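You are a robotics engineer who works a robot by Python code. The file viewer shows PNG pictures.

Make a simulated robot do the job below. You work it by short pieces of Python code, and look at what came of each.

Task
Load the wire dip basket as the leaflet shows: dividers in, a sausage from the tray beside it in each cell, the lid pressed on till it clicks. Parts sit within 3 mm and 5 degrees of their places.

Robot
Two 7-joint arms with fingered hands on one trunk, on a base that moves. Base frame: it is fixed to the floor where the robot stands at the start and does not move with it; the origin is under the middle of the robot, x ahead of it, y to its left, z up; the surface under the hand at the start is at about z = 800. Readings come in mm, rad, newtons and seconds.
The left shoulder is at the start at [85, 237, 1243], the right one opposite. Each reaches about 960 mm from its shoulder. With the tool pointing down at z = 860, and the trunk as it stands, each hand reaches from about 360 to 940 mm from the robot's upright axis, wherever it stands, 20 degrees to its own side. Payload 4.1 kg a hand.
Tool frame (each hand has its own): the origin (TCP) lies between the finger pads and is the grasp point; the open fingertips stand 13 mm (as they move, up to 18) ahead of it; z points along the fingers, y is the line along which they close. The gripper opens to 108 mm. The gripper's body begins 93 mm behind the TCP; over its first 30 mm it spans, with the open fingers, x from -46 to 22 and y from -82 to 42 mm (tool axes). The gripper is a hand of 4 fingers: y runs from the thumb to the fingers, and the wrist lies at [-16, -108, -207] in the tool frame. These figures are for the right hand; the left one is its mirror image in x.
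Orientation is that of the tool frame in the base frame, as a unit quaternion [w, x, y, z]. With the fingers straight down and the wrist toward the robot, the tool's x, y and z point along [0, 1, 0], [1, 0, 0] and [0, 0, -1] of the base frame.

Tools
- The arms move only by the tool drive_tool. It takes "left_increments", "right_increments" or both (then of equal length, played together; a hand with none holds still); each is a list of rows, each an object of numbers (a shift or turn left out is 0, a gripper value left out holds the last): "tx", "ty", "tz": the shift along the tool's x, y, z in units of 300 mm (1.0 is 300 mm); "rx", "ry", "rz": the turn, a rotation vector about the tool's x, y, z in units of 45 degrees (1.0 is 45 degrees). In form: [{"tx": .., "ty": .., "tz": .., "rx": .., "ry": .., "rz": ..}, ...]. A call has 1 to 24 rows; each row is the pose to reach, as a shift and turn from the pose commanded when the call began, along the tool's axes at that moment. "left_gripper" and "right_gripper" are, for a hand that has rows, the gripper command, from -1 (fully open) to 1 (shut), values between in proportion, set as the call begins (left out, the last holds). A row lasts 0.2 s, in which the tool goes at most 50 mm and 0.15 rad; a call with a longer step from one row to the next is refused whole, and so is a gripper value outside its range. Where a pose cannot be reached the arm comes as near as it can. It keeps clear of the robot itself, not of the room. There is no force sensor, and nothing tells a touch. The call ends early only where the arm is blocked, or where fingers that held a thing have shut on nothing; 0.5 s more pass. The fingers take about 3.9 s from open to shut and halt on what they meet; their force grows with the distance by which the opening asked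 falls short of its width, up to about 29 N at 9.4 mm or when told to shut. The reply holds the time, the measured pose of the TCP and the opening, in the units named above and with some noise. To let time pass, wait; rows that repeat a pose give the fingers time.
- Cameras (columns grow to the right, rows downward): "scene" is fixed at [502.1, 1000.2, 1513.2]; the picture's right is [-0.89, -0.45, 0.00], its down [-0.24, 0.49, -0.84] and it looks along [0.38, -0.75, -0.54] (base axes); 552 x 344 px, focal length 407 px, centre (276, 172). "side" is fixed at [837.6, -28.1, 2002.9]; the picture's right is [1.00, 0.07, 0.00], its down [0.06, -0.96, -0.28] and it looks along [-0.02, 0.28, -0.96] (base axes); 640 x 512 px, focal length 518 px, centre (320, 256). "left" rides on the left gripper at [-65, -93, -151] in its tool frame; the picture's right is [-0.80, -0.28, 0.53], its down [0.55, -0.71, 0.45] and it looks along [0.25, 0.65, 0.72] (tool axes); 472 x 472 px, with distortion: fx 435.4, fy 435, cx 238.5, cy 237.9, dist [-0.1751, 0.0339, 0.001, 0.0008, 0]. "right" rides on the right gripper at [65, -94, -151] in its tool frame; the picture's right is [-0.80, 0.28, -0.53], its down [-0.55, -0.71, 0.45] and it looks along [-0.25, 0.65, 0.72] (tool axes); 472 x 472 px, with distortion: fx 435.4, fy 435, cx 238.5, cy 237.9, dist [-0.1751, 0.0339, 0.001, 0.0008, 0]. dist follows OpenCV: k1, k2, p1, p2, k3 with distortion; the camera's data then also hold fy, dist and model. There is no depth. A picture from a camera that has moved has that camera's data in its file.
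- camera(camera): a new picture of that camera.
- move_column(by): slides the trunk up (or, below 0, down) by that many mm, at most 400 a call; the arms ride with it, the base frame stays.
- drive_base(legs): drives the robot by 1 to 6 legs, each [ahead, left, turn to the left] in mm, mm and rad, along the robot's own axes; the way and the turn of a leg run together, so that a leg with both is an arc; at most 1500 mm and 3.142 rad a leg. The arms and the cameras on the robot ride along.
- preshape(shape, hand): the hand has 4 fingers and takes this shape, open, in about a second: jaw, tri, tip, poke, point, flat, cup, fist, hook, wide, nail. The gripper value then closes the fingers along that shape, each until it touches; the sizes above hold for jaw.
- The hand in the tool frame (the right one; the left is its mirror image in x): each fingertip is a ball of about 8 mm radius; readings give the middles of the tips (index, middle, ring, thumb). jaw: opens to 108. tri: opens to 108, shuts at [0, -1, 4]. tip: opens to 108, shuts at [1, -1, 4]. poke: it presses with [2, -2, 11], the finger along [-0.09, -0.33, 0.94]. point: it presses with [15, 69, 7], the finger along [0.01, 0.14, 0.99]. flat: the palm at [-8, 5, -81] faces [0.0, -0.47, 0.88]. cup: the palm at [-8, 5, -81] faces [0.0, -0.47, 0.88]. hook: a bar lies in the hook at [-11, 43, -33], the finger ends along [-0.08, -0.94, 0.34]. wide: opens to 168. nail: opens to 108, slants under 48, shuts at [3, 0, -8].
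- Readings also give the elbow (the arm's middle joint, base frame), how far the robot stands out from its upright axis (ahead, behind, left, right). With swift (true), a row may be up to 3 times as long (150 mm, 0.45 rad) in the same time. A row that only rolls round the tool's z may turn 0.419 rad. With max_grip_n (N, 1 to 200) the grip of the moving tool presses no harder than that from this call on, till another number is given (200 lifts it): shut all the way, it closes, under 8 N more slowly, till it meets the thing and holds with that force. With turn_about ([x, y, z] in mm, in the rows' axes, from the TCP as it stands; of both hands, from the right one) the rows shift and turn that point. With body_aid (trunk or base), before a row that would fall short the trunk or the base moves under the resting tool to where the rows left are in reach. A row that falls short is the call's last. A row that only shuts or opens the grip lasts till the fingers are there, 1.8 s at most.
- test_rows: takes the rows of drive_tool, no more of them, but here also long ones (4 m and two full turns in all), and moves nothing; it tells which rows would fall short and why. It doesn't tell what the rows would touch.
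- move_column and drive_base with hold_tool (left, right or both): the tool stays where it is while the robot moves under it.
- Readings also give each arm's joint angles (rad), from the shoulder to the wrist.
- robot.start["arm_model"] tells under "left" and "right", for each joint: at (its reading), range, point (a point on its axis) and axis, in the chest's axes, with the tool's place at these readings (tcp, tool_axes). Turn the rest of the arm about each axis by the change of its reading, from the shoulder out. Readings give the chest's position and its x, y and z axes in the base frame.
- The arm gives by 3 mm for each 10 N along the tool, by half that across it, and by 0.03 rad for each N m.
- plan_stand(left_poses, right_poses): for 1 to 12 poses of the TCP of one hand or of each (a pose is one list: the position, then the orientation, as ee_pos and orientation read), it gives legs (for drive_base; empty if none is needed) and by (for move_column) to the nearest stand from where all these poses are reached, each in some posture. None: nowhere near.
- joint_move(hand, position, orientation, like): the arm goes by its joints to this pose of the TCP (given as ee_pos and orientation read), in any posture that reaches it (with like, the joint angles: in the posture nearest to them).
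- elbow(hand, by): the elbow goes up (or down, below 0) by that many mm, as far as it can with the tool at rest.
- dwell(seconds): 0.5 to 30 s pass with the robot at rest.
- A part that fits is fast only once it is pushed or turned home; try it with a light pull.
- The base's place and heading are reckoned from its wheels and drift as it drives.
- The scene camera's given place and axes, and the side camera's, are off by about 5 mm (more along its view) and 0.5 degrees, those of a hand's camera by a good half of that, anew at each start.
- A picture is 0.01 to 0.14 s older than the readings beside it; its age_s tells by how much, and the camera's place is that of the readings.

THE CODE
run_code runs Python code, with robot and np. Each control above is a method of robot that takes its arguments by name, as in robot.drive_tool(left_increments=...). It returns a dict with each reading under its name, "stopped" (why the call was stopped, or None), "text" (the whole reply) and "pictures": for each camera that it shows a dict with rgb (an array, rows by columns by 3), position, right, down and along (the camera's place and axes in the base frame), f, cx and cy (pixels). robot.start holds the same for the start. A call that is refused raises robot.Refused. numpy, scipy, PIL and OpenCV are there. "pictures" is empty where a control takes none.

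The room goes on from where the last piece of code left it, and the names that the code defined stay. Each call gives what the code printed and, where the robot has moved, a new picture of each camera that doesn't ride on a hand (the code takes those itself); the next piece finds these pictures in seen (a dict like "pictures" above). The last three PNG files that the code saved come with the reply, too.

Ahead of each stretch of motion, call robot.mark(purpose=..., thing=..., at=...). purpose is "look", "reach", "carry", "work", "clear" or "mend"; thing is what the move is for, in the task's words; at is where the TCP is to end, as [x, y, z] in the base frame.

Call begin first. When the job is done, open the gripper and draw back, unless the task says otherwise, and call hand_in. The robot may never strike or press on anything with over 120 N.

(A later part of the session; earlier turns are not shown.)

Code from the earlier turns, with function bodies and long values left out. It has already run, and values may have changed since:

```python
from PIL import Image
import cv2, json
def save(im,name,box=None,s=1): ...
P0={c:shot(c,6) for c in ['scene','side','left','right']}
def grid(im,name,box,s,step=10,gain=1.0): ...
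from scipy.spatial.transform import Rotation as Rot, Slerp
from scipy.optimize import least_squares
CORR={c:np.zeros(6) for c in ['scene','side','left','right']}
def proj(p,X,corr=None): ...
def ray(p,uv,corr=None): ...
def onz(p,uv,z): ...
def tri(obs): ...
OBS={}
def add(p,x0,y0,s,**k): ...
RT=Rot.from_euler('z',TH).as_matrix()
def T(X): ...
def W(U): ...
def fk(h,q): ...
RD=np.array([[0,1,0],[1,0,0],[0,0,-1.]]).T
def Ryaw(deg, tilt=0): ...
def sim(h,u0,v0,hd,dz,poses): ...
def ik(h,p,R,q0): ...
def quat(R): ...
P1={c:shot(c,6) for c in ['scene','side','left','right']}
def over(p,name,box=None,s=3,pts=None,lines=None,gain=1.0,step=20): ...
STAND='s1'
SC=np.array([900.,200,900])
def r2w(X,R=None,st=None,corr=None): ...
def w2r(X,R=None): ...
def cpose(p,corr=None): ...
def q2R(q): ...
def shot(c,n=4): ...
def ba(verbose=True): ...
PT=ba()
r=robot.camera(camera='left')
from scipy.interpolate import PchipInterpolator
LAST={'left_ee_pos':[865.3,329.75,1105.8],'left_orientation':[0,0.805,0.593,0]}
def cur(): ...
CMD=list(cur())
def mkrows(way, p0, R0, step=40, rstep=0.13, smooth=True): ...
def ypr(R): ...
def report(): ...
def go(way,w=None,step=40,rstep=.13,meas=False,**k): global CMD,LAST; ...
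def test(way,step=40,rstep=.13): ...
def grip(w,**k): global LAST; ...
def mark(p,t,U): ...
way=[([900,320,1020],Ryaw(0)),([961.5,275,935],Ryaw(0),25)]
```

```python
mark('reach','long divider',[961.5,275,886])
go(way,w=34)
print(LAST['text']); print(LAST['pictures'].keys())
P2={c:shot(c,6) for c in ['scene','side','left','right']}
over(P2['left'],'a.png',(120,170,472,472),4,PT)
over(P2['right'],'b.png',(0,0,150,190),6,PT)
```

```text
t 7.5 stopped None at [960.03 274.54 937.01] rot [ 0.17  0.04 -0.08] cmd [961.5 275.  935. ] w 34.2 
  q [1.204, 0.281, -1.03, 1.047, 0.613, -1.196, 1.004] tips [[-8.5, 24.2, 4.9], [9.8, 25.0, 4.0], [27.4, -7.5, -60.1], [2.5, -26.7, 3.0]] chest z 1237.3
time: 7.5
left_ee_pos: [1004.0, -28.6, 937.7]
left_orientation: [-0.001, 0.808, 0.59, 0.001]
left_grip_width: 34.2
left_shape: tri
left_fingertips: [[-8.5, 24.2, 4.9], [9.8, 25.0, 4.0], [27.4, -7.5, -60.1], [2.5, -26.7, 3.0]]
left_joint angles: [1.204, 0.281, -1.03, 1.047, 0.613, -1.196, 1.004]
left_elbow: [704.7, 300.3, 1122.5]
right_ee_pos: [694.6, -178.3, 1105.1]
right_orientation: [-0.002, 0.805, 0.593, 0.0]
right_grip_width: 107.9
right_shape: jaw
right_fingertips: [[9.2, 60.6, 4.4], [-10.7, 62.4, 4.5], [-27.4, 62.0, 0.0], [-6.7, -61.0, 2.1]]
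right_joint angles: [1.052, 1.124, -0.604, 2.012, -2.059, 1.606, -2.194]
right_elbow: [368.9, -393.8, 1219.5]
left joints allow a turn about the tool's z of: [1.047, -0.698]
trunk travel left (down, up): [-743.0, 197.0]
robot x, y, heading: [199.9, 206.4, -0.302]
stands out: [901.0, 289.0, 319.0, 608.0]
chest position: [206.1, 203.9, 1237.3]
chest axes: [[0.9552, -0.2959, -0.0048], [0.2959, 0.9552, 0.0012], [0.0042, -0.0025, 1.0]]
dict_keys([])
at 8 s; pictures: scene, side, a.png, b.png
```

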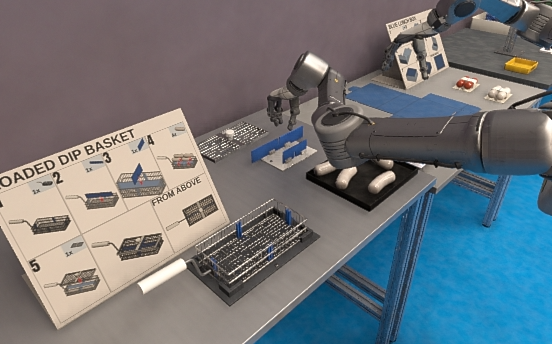

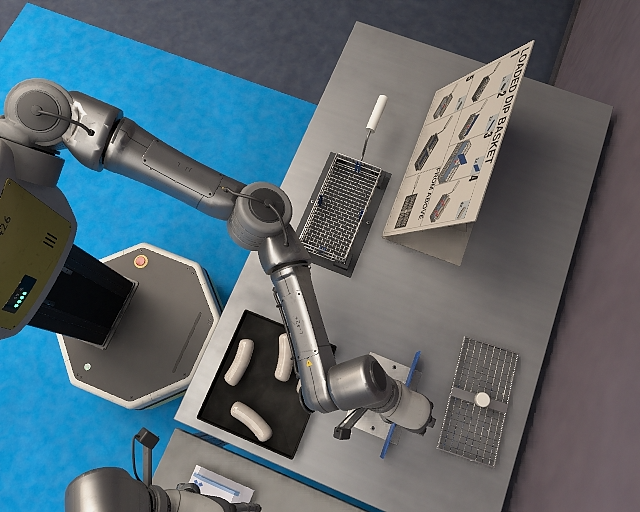

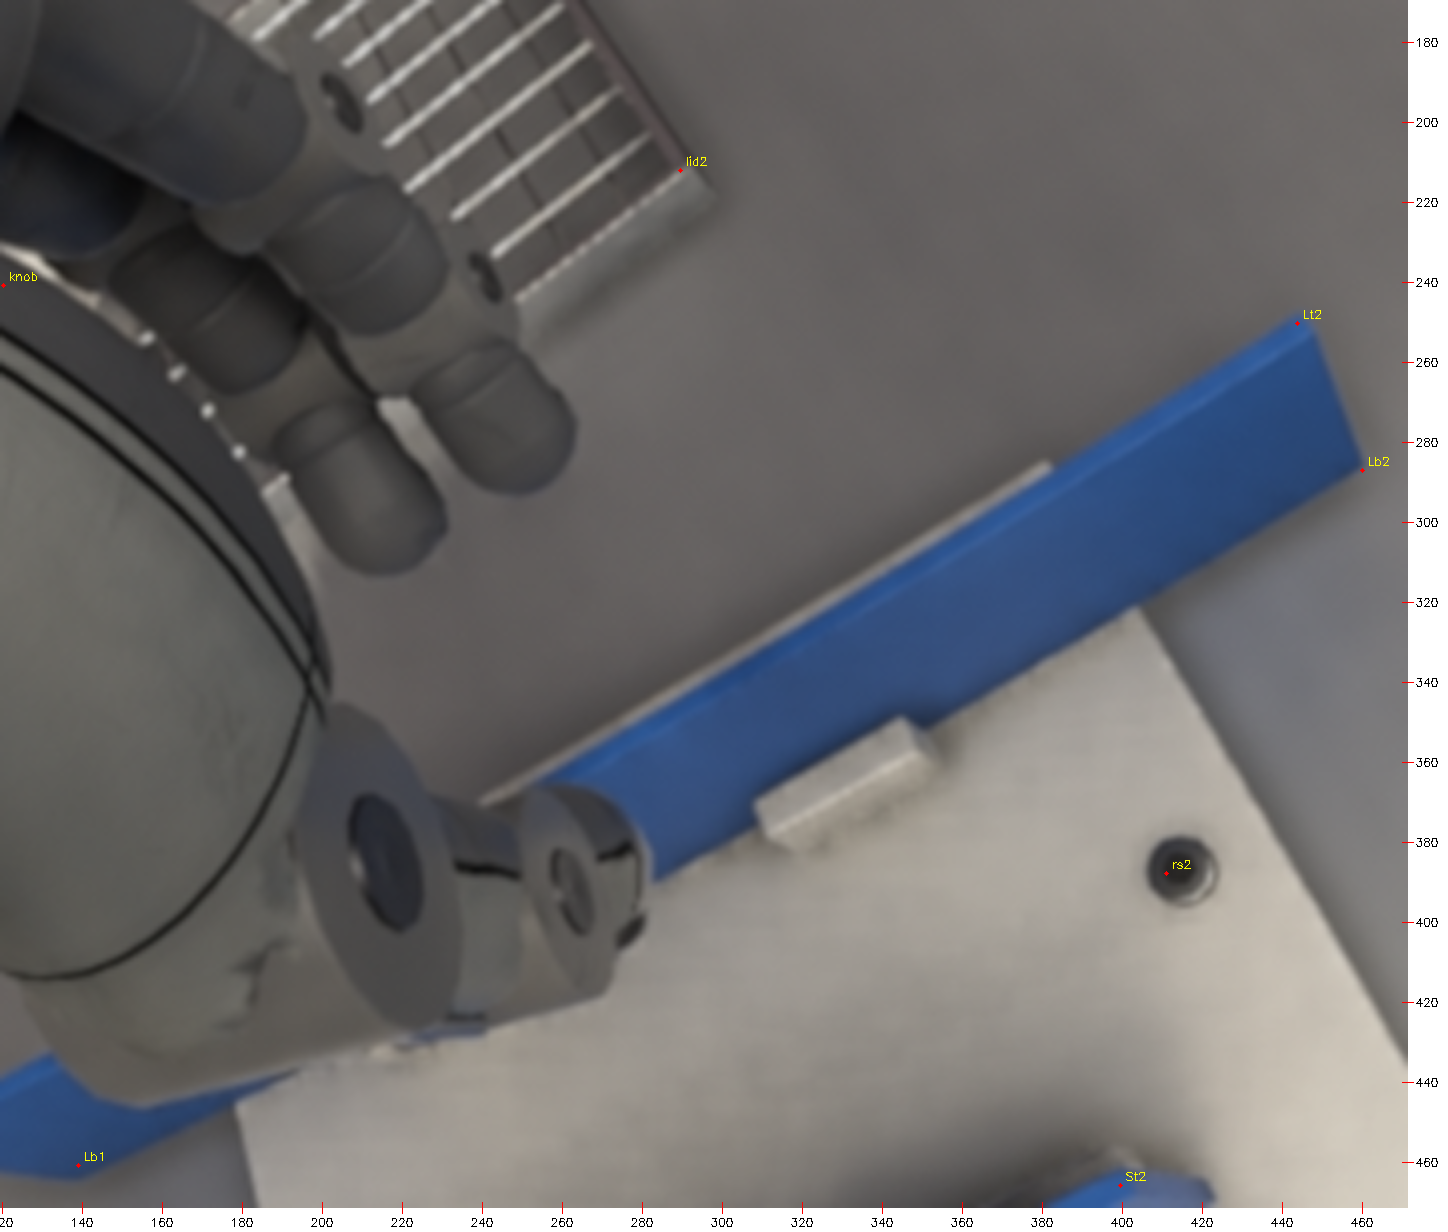

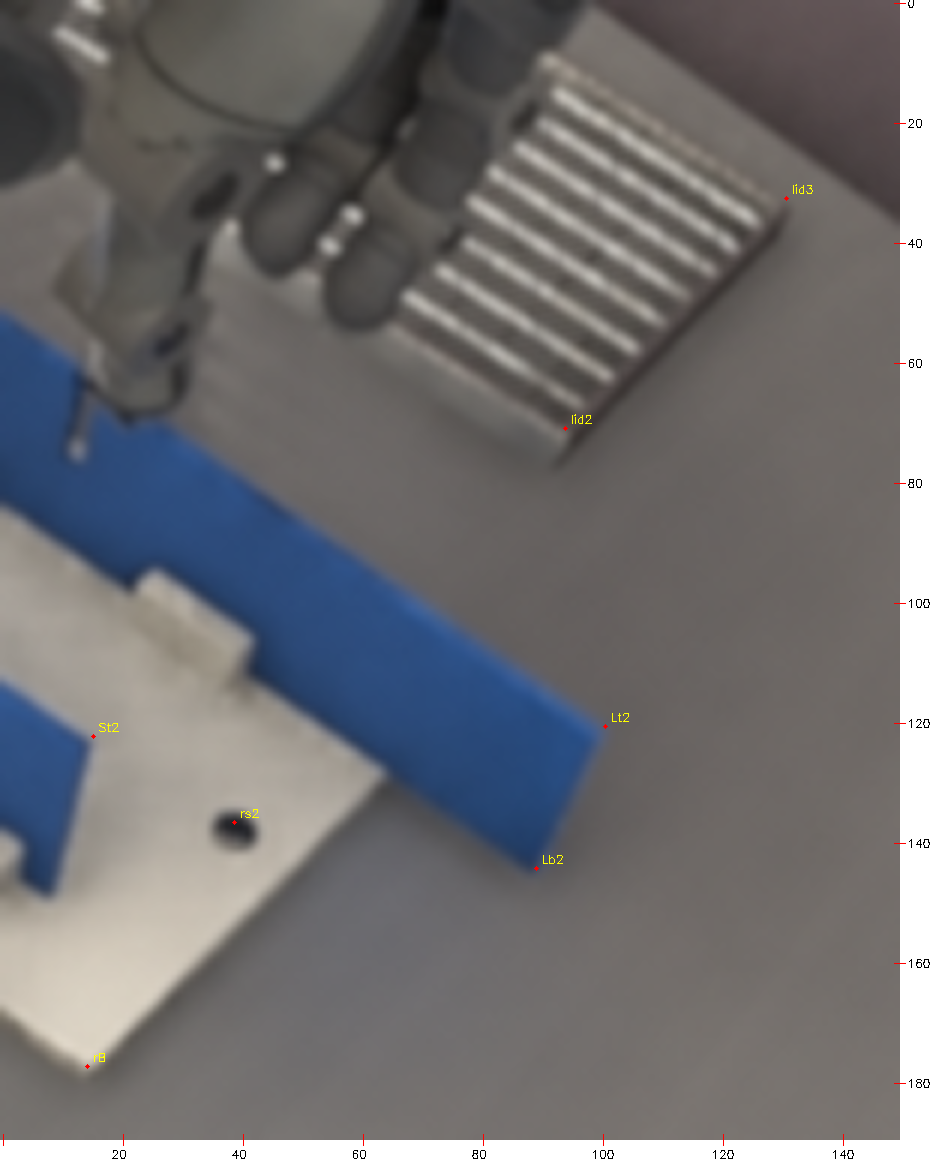

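```python
A=[robot.camera(camera='left')['pictures']['left'] for i in range(6)]
print(np.array([a['position'] for a in A])); print(np.array([a['along'] for a in A])*1000)
add(P2['left'],120,170,4,lid2=(687,166),Lt2=(1305,323),Lb2=(1364,467),rs2=(1180,869),Lb1=(80,1180))
go([([962.0,275,886],Ryaw(0))],step=20)
grip(0,max_grip_n=20)
P3={c:shot(c,6) for c in ['left','right']}
over(P3['left'],'a.png',(40,230,472,472),3,PT)
over(P3['right'],'b.png',(0,0,150,190),6,PT)
```

```text
[[ 895.5  -63.5 1086.2]
 [ 895.5  -63.5 1086.2]
 [ 895.5  -63.5 1086.2]
 [ 895.5  -63.5 1086.2]
 [ 895.5  -63.5 1086.2]
 [ 895.5  -63.5 1086.2]]
[[ 696.7   43.3 -716. ]
 [ 696.7   43.3 -716. ]
 [ 696.7   43.3 -716. ]
 [ 696.7   43.3 -716. ]
 [ 696.7   43.3 -716. ]
 [ 696.7   43.3 -716. ]]
t 8.6 stopped None at [960.62 274.63 884.91] rot [ 0.26 -0.03 -0.08] cmd [962. 275. 886.] w 34.2 
  q [1.168, 0.244, -1.084, 0.958, 0.592, -1.094, 1.019] tips [[-8.5, 24.2, 4.9], [9.8, 25.0, 4.0], [27.4, -7.5, -60.1], [2.5, -26.7, 3.0]] chest z 1236.8
t 10.7 stopped None at [961.03 274.66 885.11] rot [ 0.19 -0.12 -0.08] cmd [962. 275. 886.] w 0.0 
  q [1.168, 0.244, -1.082, 0.958, 0.59, -1.093, 1.021] tips [[-8.4, 5.3, 5.4], [9.1, 4.7, 3.6], [27.4, -7.1, -65.0], [-1.6, -8.4, 2.7]] chest z 1236.8
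at 11 s; pictures: scene, side, a.png, b.png
```

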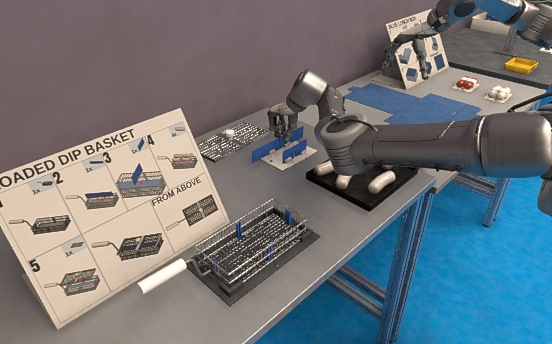

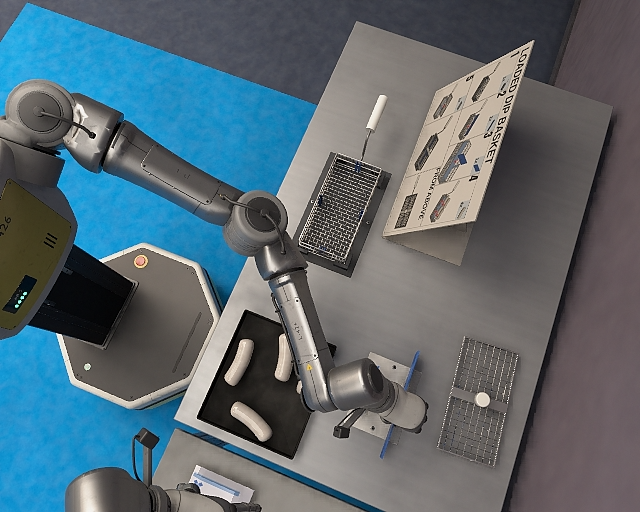

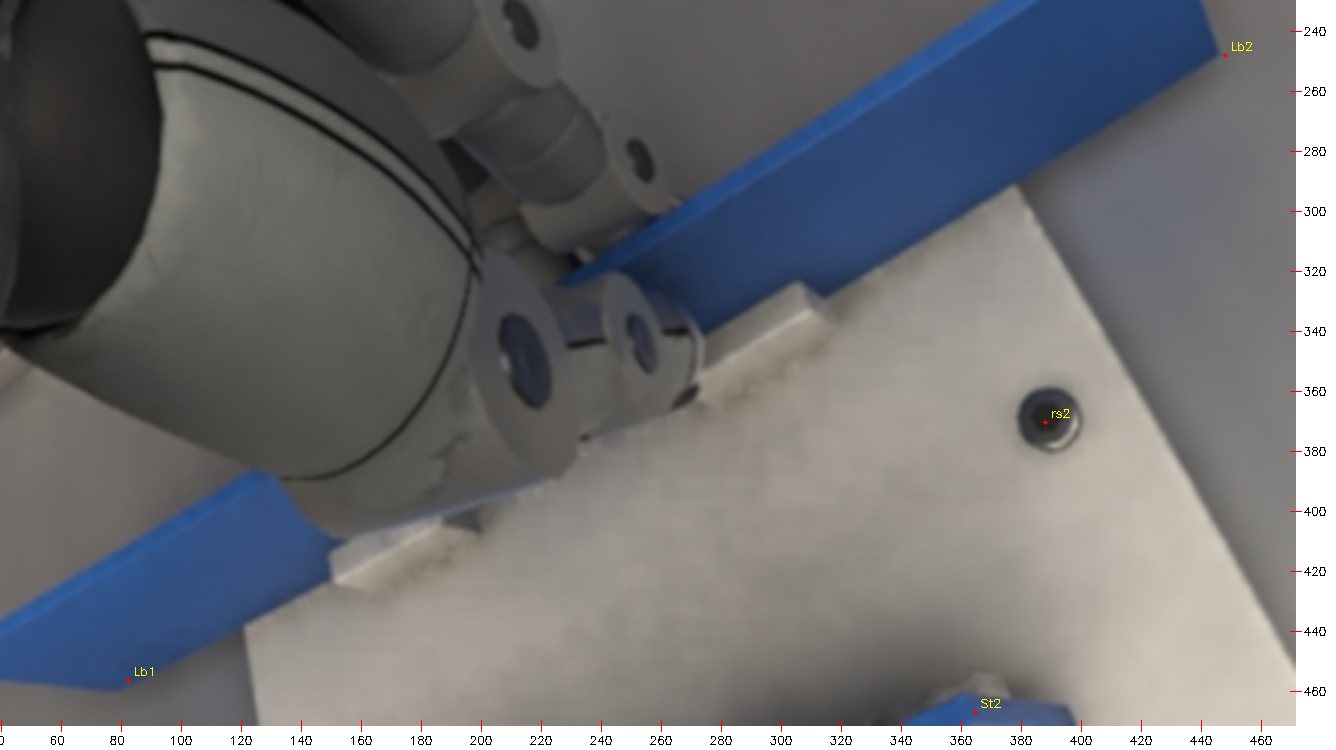

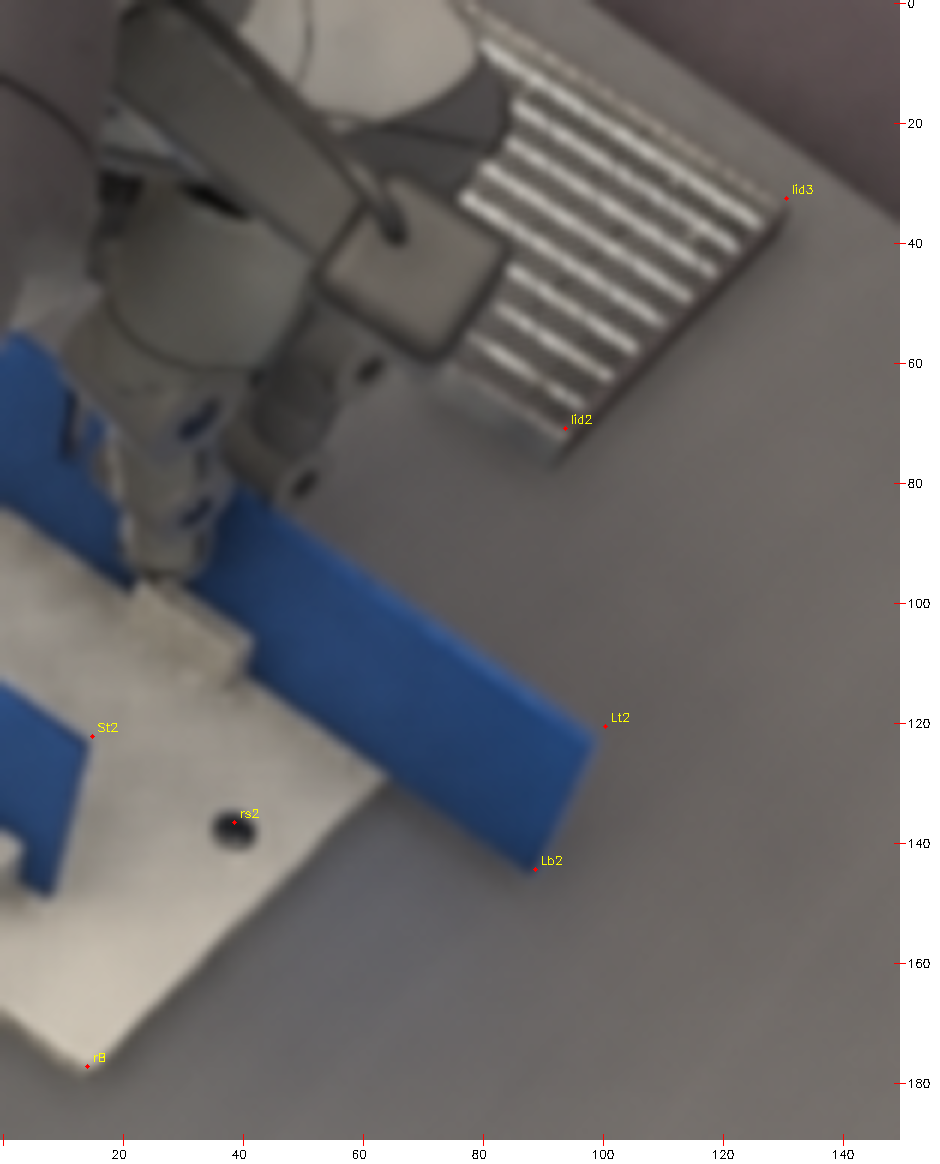

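```python
mark('carry','long divider',[686,635,890])
go([([962.0,275,905],Ryaw(0),10),([962,275,955],Ryaw(0),25)])
P4={c:shot(c,4) for c in ['scene','side','left','right']}
print(np.abs(robot.camera(camera='left')['pictures']['left']['rgb'].astype(int)-P4['left']['rgb']).mean())
over(P4['left'],'a.png',(0,150,472,472),3)
over(P3['left'],'b.png',(0,150,472,472),3)
over(P4['right'],'c.png',(0,0,150,190),6,PT)
```

```text
t 12.0 stopped None at [960.23 274.91 955.61] rot [ 0.19 -0.12 -0.08] cmd [962. 275. 955.] w 0.0 
  q [1.227, 0.291, -1.018, 1.066, 0.63, -1.225, 0.998] tips [[-9.7, 4.1, 5.6], [10.6, 5.6, 2.9], [26.7, -3.8, -71.7], [-1.6, -8.4, 2.7]] chest z 1236.8
4.266699284209518
at 12 s; pictures: scene, side, a.png, b.png, c.png
```

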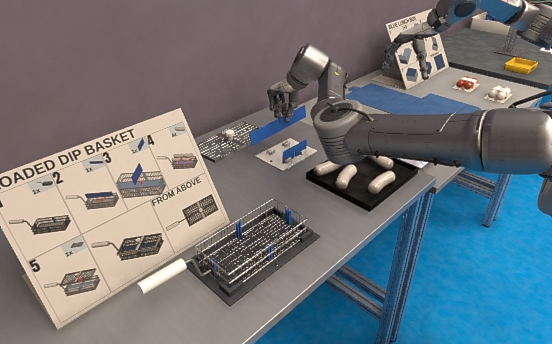

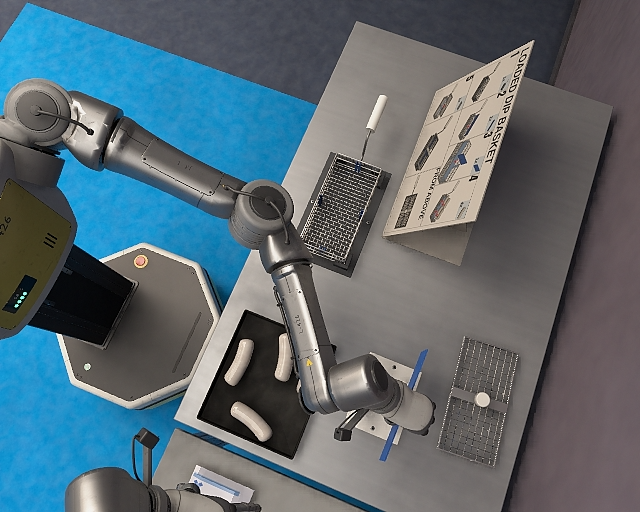

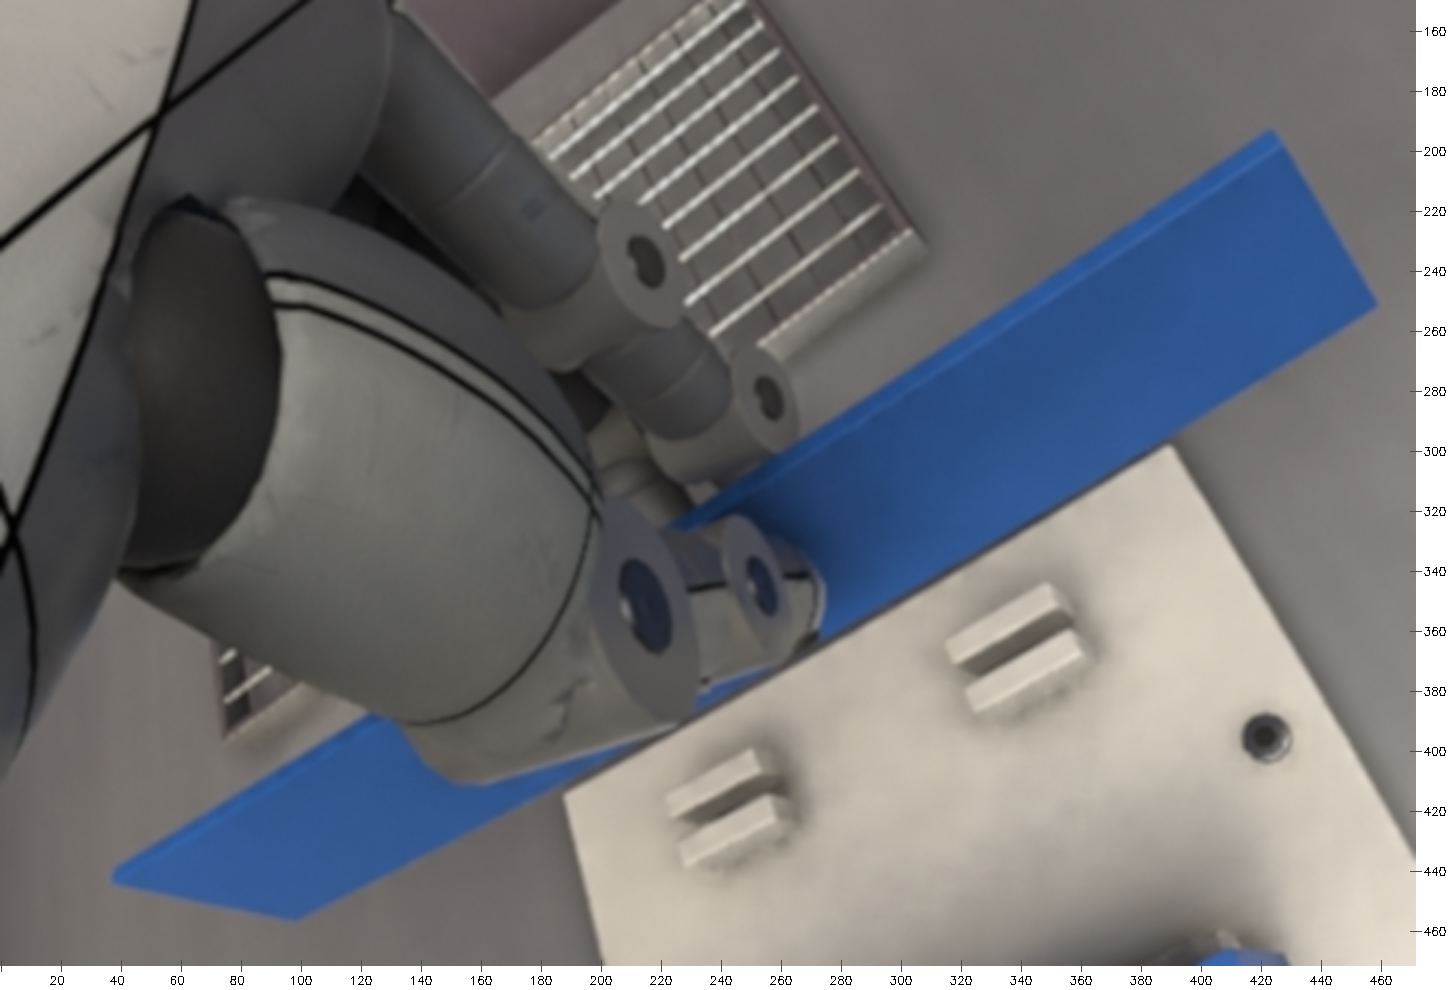

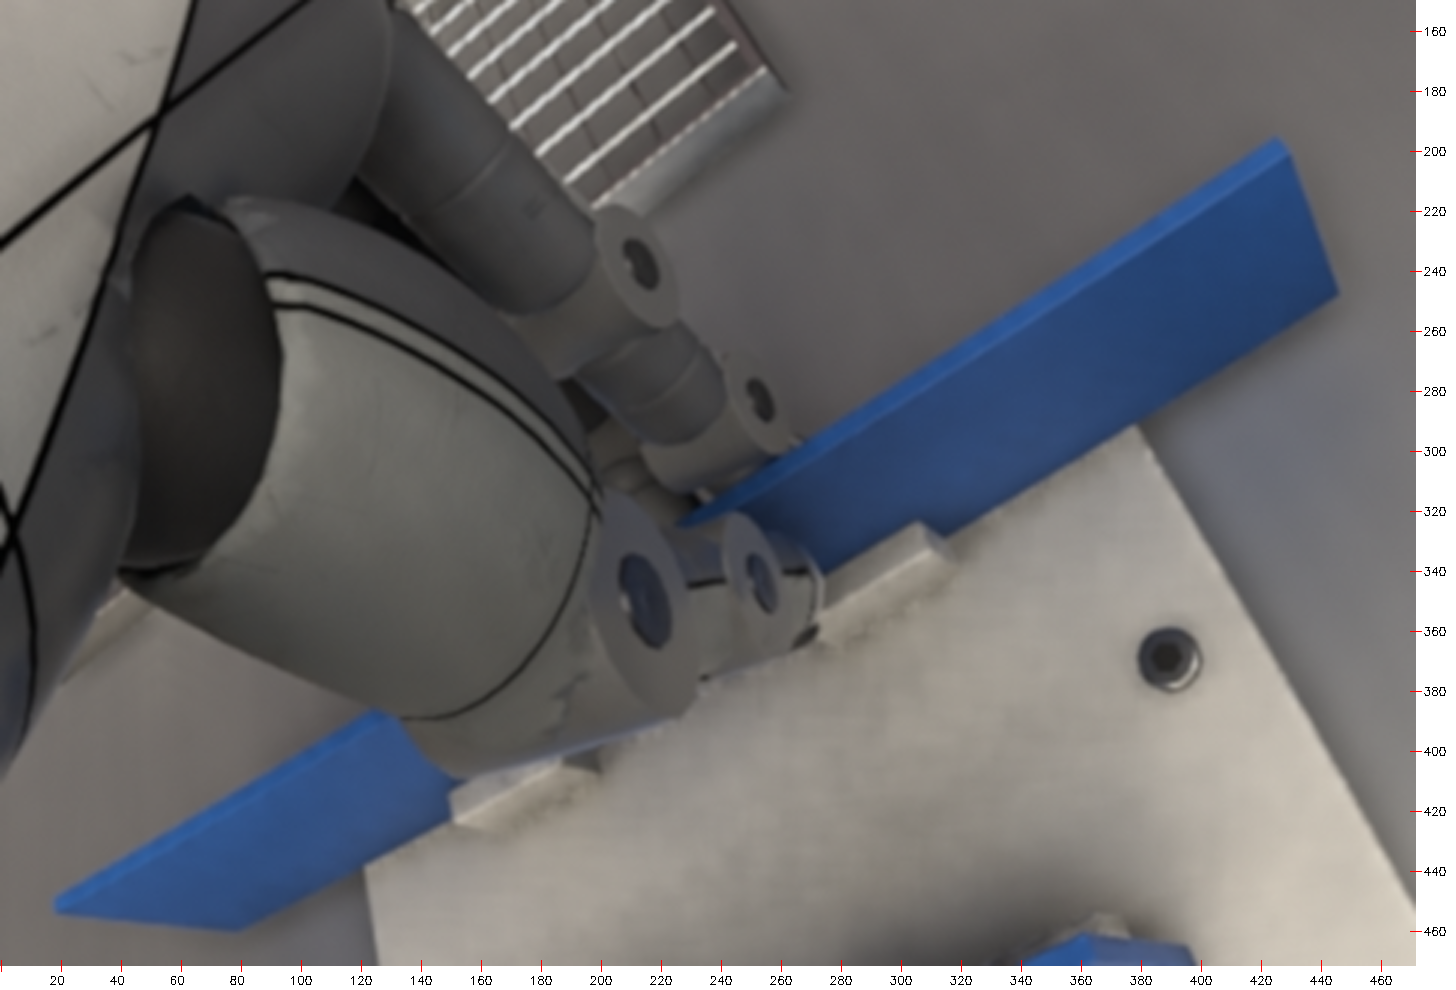

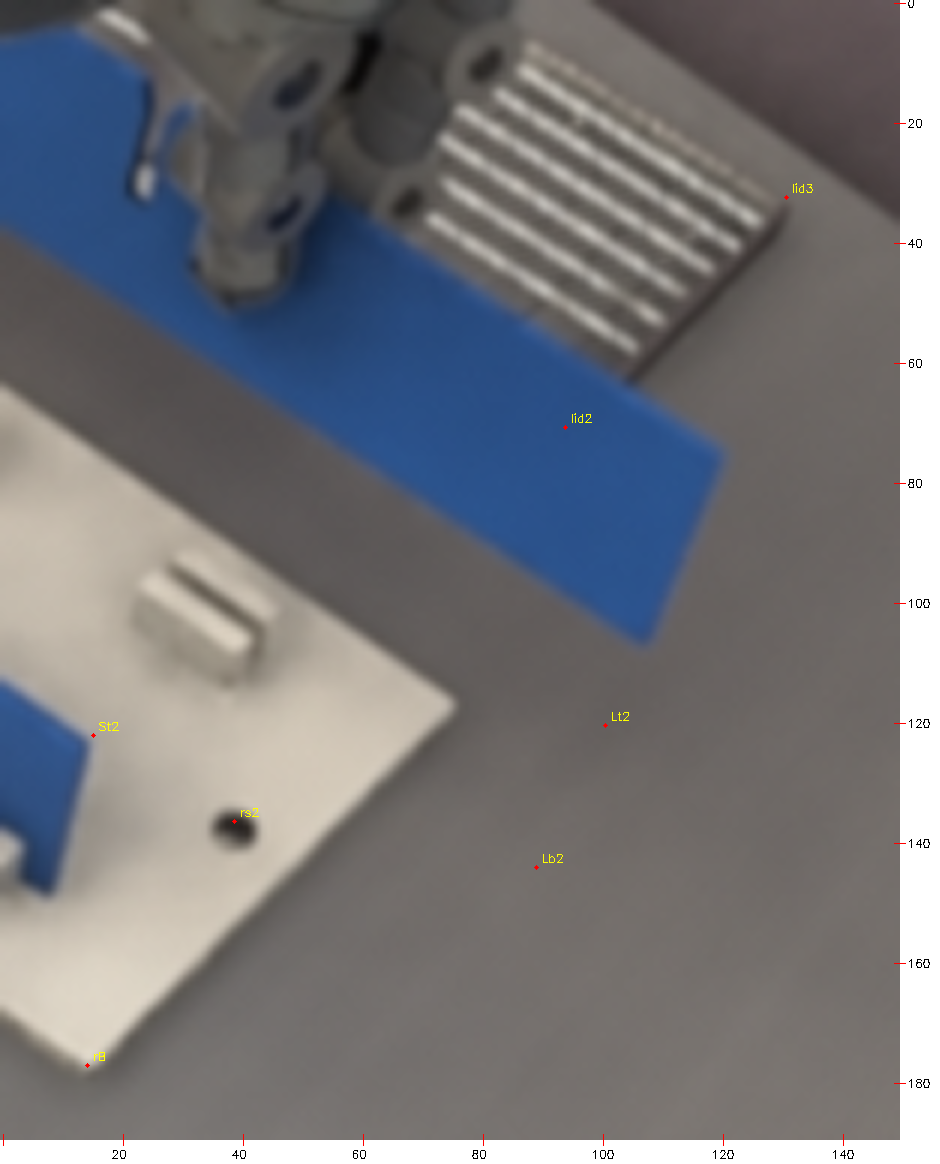

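```python
from scipy.ndimage import map_coordinates
import itertools
def samp(p,uv):
    if 'f32' not in p: p['f32']=p['rgb'].astype(np.float32)
    return np.stack([map_coordinates(p['f32'][...,k],[uv[...,1],uv[...,0]],order=1,mode='nearest') for k in range(3)],-1)
def sil(p,c,R,dim,n=14):
    # silhouette samples of a box: unit coords and edge directions
    o=R.T@(cpose(p)[0]-c); out=[]
    for ax in range(3):
        a,b=[i for i in range(3) if i!=ax]
        if dim[ax]<8: continue
        for sa in(-1,1):
            for sb in(-1,1):
                if (sa*o[a]>dim[a]/2)!=(sb*o[b]>dim[b]/2):
                    for s in (np.linspace(-.94,.94,3*n) if dim[ax]>60 else np.linspace(-.7,.7,n)):
                        u=np.zeros(3); u[a]=sa;u[b]=sb;u[ax]=s; out.append((u,np.eye(3)[ax]))
    return out
def edges(p,c,R,dim,rng=4):
    out=[]; H,Wd=p['rgb'].shape[:2]; oc,Rc=cpose(p)
    for u,e in sil(p,c,R,dim):
        X=c+R@(u*dim/2); v=(X-oc)@Rc
        if v[2]<=0 or np.hypot(*v[:2])>v[2]: continue
        a=proj(p,X); t=proj(p,X+R@e)-a; t/=np.linalg.norm(t); nn=np.array([t[1],-t[0]])
        if nn@(a-proj(p,c+R@(u*e*dim/2)))<0: nn=-nn
        if not(4<a[0]<Wd-5 and 4<a[1]<H-5): continue
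        s=np.arange(-rng,rng+.01,.25); col=samp(p,a+s[:,None]*nn); bl=col[:,2]-col[:,0]
        k=np.where((bl[:-1]>35)&(bl[1:]<=35))[0]
        if not len(k): continue
        s0=s[k[np.argmin(abs(s[k]))]]; hw=2.5 if p['name']!='side' else 1.75
        s=s0+np.arange(-hw,hw+.01,.25); col=samp(p,a+s[:,None]*nn); ci,co=col[0],col[-1]
        if ci[2]-ci[0]<45 or co[2]-co[0]>25: continue
        al=(col-co)@(ci-co)/((ci-co)@(ci-co)); k=np.where((al[:-1]>.5)&(al[1:]<=.5))[0]
        if len(k)!=1: continue
        k=k[0]; se=s[k]+.25*(al[k]-.5)/(al[k]-al[k+1]); out.append((u,a+se*nn,nn))
    return out
def fitbox(ps,c,R,dim,free=False,rngs=(5,3,2),v=True):
    dim=np.array(dim,float)
    for rng in rngs:
        E=[(p,[np.array(z) for z in zip(*e)]) for p in ps for e in [edges(p,c,R,dim,rng)] if e]
        def res(x,sp=False):
            R1=R@Rot.from_rotvec(x[3:6]/100).as_matrix(); d=dim+(x[6:] if free else 0)
            r=[((proj(p,c+x[:3]+(u*d/2)@R1.T)-a)*n).sum(1) for p,(u,a,n) in E]
            return r if sp else np.r_[np.concatenate(r),x*.01]
        s=least_squares(res,np.zeros(9 if free else 6),loss='cauchy',f_scale=.5); rr=res(s.x,True)
        c=c+s.x[:3]; R=R@Rot.from_rotvec(s.x[3:6]/100).as_matrix()
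        if free: dim=dim+s.x[6:]
    if v: print('c',T(c),'rot',np.degrees(Rot.from_matrix(RT.T@R).as_euler('xyz')),'dim',dim,[(p['name'],len(r),round(float(np.median(abs(r))),2)) for (p,_),r in zip(E,rr)])
    return c,R,dim
def boxlines(c,R,dim):
    L=[]
    for sx in(-1,1): L.append([c+R@(np.array([sx,a,b])*dim/2) for a,b in[(-1,-1),(1,-1),(1,1),(-1,1),(-1,-1)]])
    return L
allp=[P0[k] for k in P0]+[P1['left'],P1['right'],P2['left']]
c,R,DL=fitbox(allp,W([961,299.3,876.5]),RT,[3,230,42],True)
cS,RS,DS=fitbox([P0[k] for k in P0]+[P1['right']],W([891,299,876.5]),RT,[3,106,42],True)
fitbox([P2['left']],c,R,DL); fitbox([P3['left']],c,R,DL);
def pnp(p,U,uv,c,R):
    s=least_squares(lambda x:(proj(p,c+x[:3]+np.array(U)@(R@Rot.from_rotvec(x[3:]).as_matrix()).T)-uv).ravel(),np.zeros(6))
    return c+s.x[:3],R@Rot.from_rotvec(s.x[3:]).as_matrix()
uv=np.array([(1280,141),(1380,304),(297,921),(112,882)])/3-.5+[0,150]
c4,R4=pnp(P4['left'],np.array([(-1,-1,1),(-1,-1,-1),(-1,1,-1),(-1,1,1)])*DL/2,uv,c+[0,0,70],R)
c4,R4,_=fitbox([P4['left']],c4,R4,DL)
fitbox(list(P4.values()),c4,R4,DL);fitbox(list(P4.values()),c4,R4,DL,True);
over(P4['left'],'a.png',(0,150,472,472),3,lines=boxlines(c4,R4,DL))
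```

```text
c [961.27 299.81 876.01] rot [-0.11  0.02  0.01] dim [  2.79 229.78  41.68] [('scene', 101, 0.12), ('side', 112, 0.27), ('left', 43, 0.08), ('right', 77, 0.13), ('left', 42, 0.13), ('right', 53, 0.08), ('left', 60, 0.28)]
c [891.69 299.49 875.95] rot [0.29 0.56 0.06] dim [  2.95 105.14  40.37] [('scene', 77, 0.14), ('side', 107, 0.23), ('left', 55, 0.12), ('right', 85, 0.08), ('right', 20, 0.09)]
c [961.04 298.36 875.78] rot [-0.13  0.11  0.23] dim [  2.79 229.78  41.68] [('left', 75, 0.07)]
c [960.6  299.37 876.38] rot [-0.   -2.18  0.12] dim [  2.79 229.78  41.68] [('left', 81, 0.04)]
c [958.5  297.79 944.39] rot [-4.96  4.71 -3.02] dim [  2.79 229.78  41.68] [('left', 92, 0.08)]
c [959.05 297.66 943.42] rot [-4.61  5.   -2.81] dim [  2.79 229.78  41.68] [('scene', 104, 0.23), ('side', 82, 0.3), ('left', 92, 0.15), ('right', 50, 1.69)]
c [959.47 298.37 942.59] rot [-4.73  4.31 -2.85] dim [  2.87 231.43  42.54] [('scene', 104, 0.28), ('side', 82, 0.21), ('left', 92, 0.14), ('right', 54, 1.24)]
at 12 s; pictures: a.png
```

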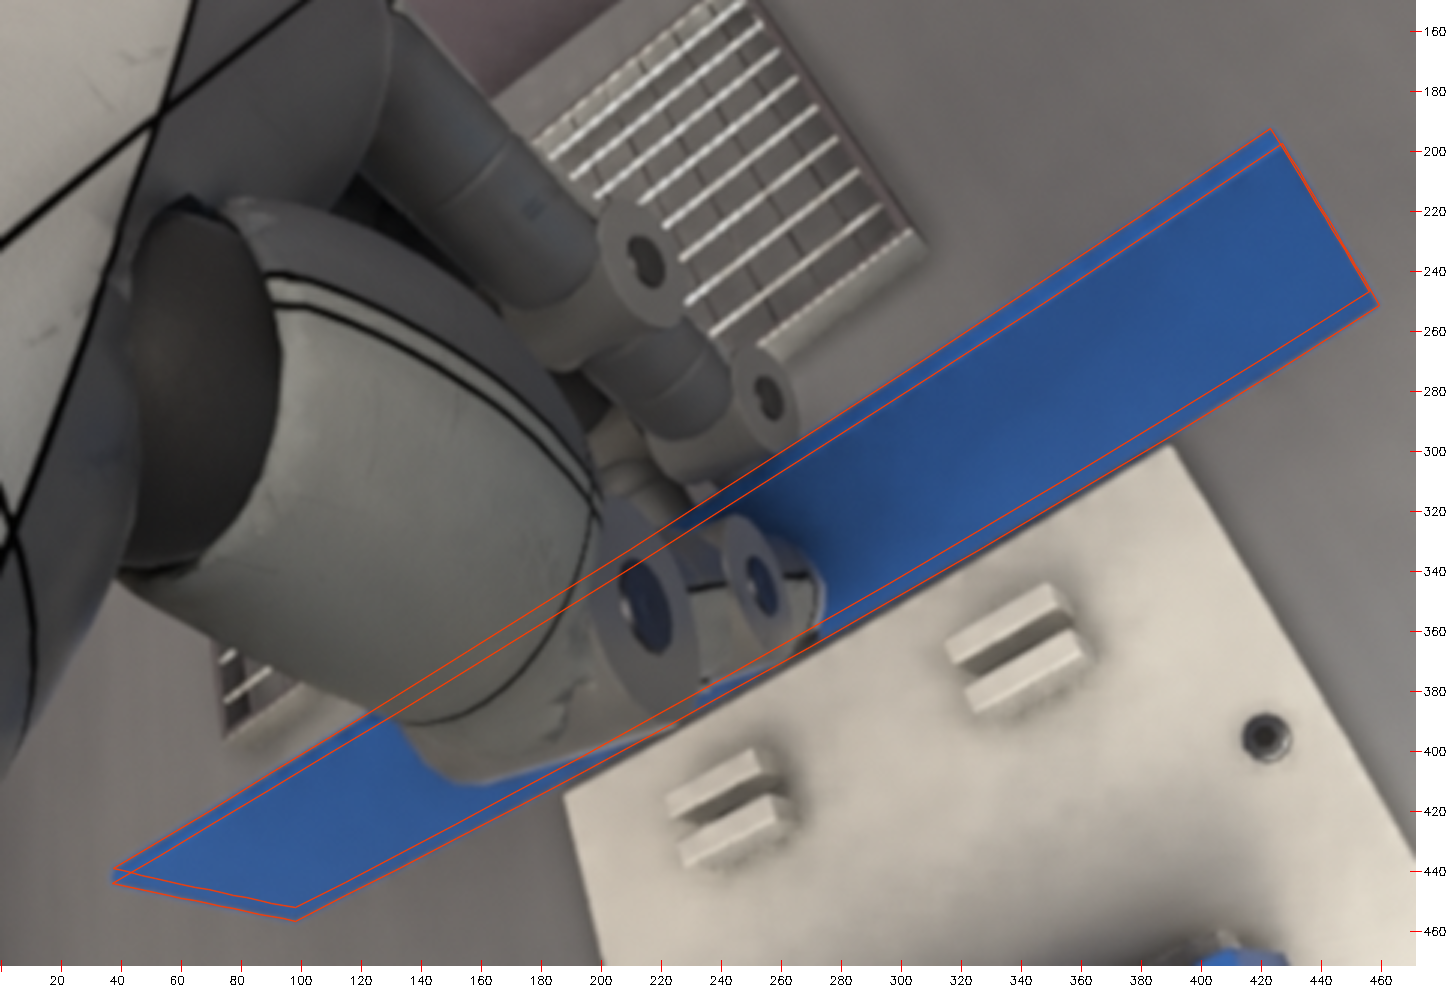

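```python
p=shot('left'); c4,R4,_=fitbox([p],c4,R4,DL)
def inhand(c,R):
    p,Rt=CMD; return Rt.T@(c-p),Rt.T@R
def tool_for(U,Robj,ih):
    Rt=Robj@ih[1].T; return T(W(U)-Rt@ih[0]),Rt
def obj_now(ih): return CMD[0]+CMD[1]@ih[0],CMD[1]@ih[1]
IH=inhand(c4,R4)
way=[tool_for([860,400,985],RT,IH),tool_for([700,560,985],RT,IH),tool_for([686.3,660,955],RT,IH)+(25,)]
test(way)
go(way)
P5={c:shot(c,4) for c in ['scene','side','left']}
c5,R5,_=fitbox([P5['left']],*obj_now(IH),DL,rngs=(14,6,3,2))
over(P5['left'],'a.png',(0,150,472,472),3,PT,lines=boxlines(c5,R5,DL))
grid(P5['scene'],'b.png',(175,150,330,310),7)
```

```text
c [958.49 297.79 944.41] rot [-4.97  4.7  -3.02] dim [  2.79 229.78  41.68] [('left', 92, 0.08)]
14 every row is in reach
left fingertips at the last pose, as now bent (base frame): [[856.0, 387.0, 960.0], [862.0, 406.0, 964.0], [850.0, 421.0, 1038.0], [846.0, 399.0, 962.0]]
t 15.3 stopped None at [687.43 637.25 962.64] rot [ 4.74 -4.93  2.88] cmd [690.13 636.56 963.94] w 0.0 
  q [0.405, 1.335, -0.674, 2.293, 0.538, -1.21, 1.148] tips [[-10.7, 2.6, 4.8], [9.9, 6.5, 4.6], [26.7, -3.8, -71.7], [-1.6, -8.4, 2.7]] chest z 1237.5
c [687.8  659.77 950.75] rot [-2.95  3.03 -3.43] dim [  2.79 229.78  41.68] [('left', 92, 0.06)]
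at 15 s; pictures: scene, side, a.png, b.png
```

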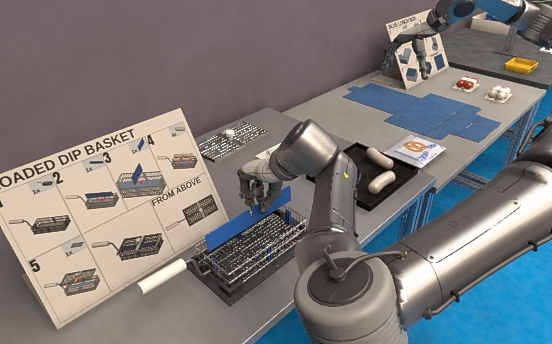

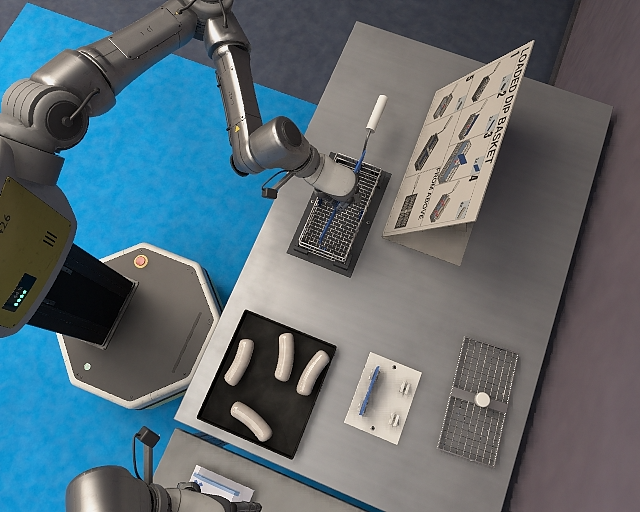

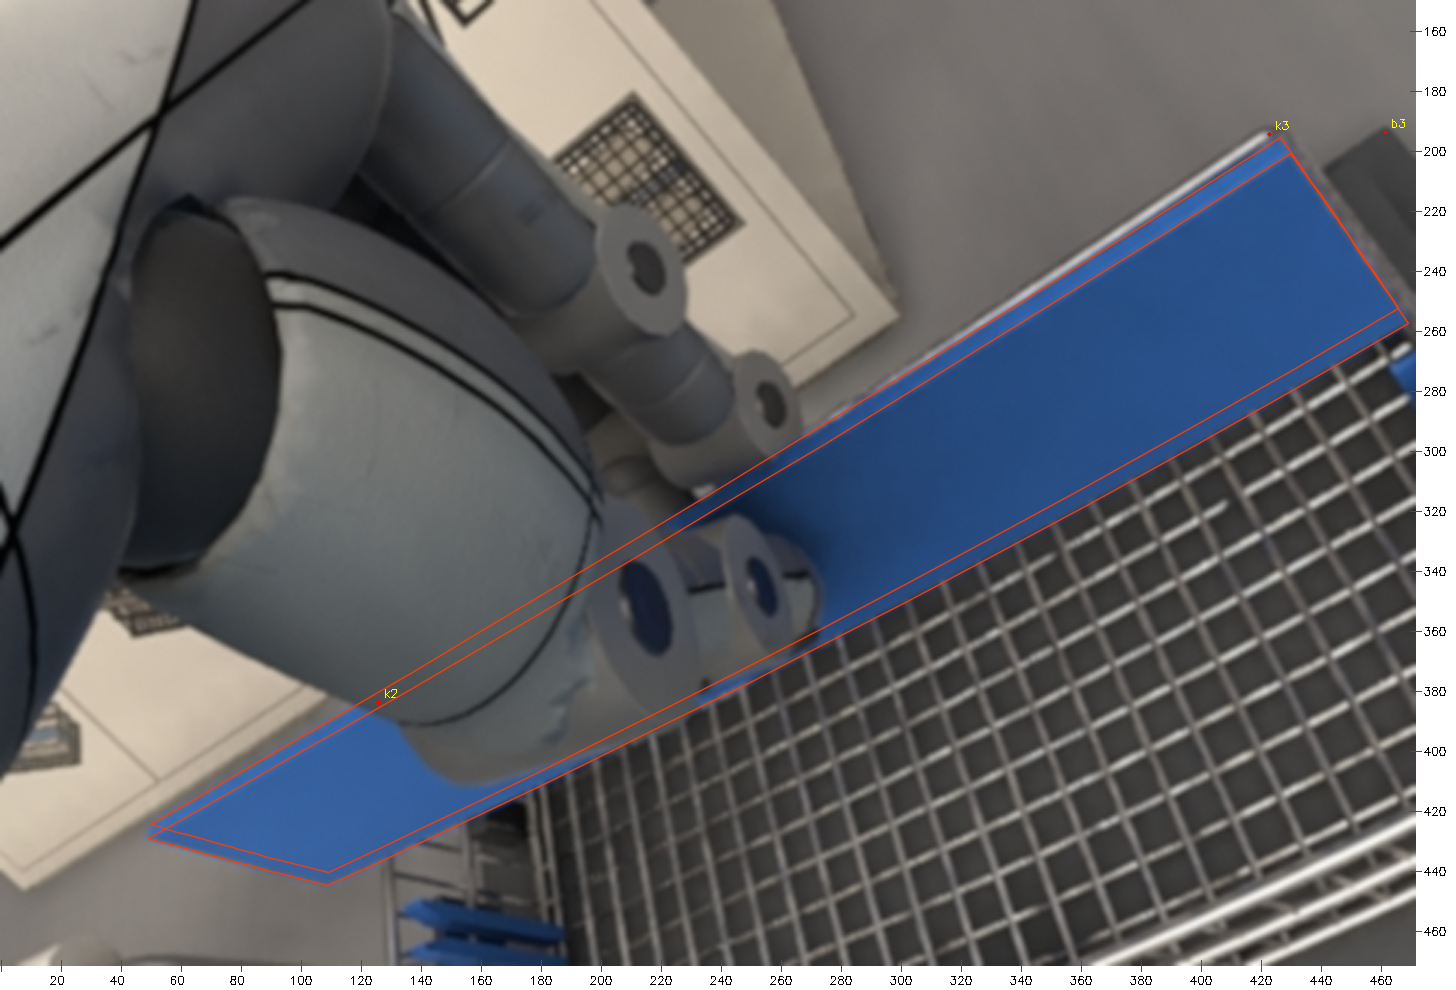

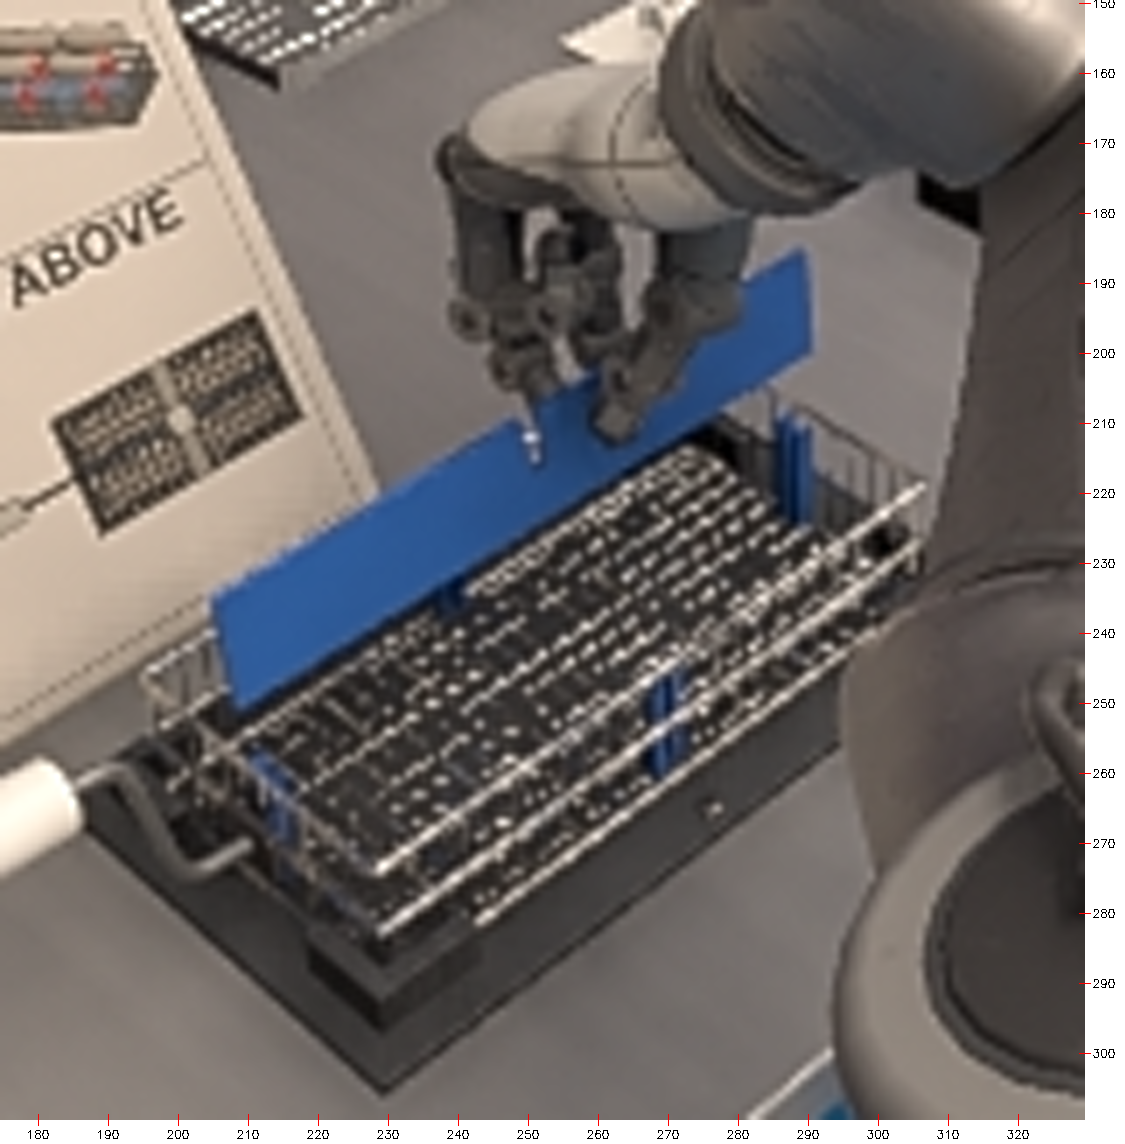

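```python
p=shot('left'); c5,R5,_=fitbox([p],c5,R5,DL); fitbox([P5['scene'],P5['side']],c5,R5,DL,rngs=(3,2,2)); fitbox(list(P5.values()),c5,R5,DL,True,rngs=(3,2,2))
def rect(cu,cv_,a,b,z,yaw=0):
    Q=Rot.from_euler('z',yaw,degrees=True).as_matrix()
    return [W(np.array([cu,cv_,z])+Q@np.array([sa*a/2,sb*b/2,0])) for sa,sb in[(-1,-1),(1,-1),(1,1),(-1,1),(-1,-1)]]
BC=np.array([686.3,660.0])
def blines(): 
    return [rect(*BC,110.5,235,904.5)]+[[W([BC[0]+a,BC[1]+b,z]) for z in(858,900)] for a,b in[(0,113),(0,-113),(51,0),(-51,0)]]
over(P5['left'],'a.png',(80,380,260,472),7,lines=blines(),step=10,gain=1.3)
over(P1['left'],'b.png',(250,320,472,472),6,lines=blines(),gain=1.3)
over(P5['left'],'c.png',(300,170,472,472),4,lines=blines(),gain=1.3)
```

```text
c [687.82 659.77 950.73] rot [-2.94  3.01 -3.43] dim [  2.79 229.78  41.68] [('left', 91, 0.07)]
c [685.99 663.7  951.08] rot [-3.21  5.29 -3.75] dim [  2.79 229.78  41.68] [('scene', 99, 0.22), ('side', 28, 0.5)]
c [688.57 661.23 949.39] rot [-2.89  2.91 -3.38] dim [  1.46 232.9   43.96] [('scene', 97, 0.27), ('side', 26, 1.65), ('left', 92, 0.12)]
at 15 s; pictures: a.png, b.png, c.png
```

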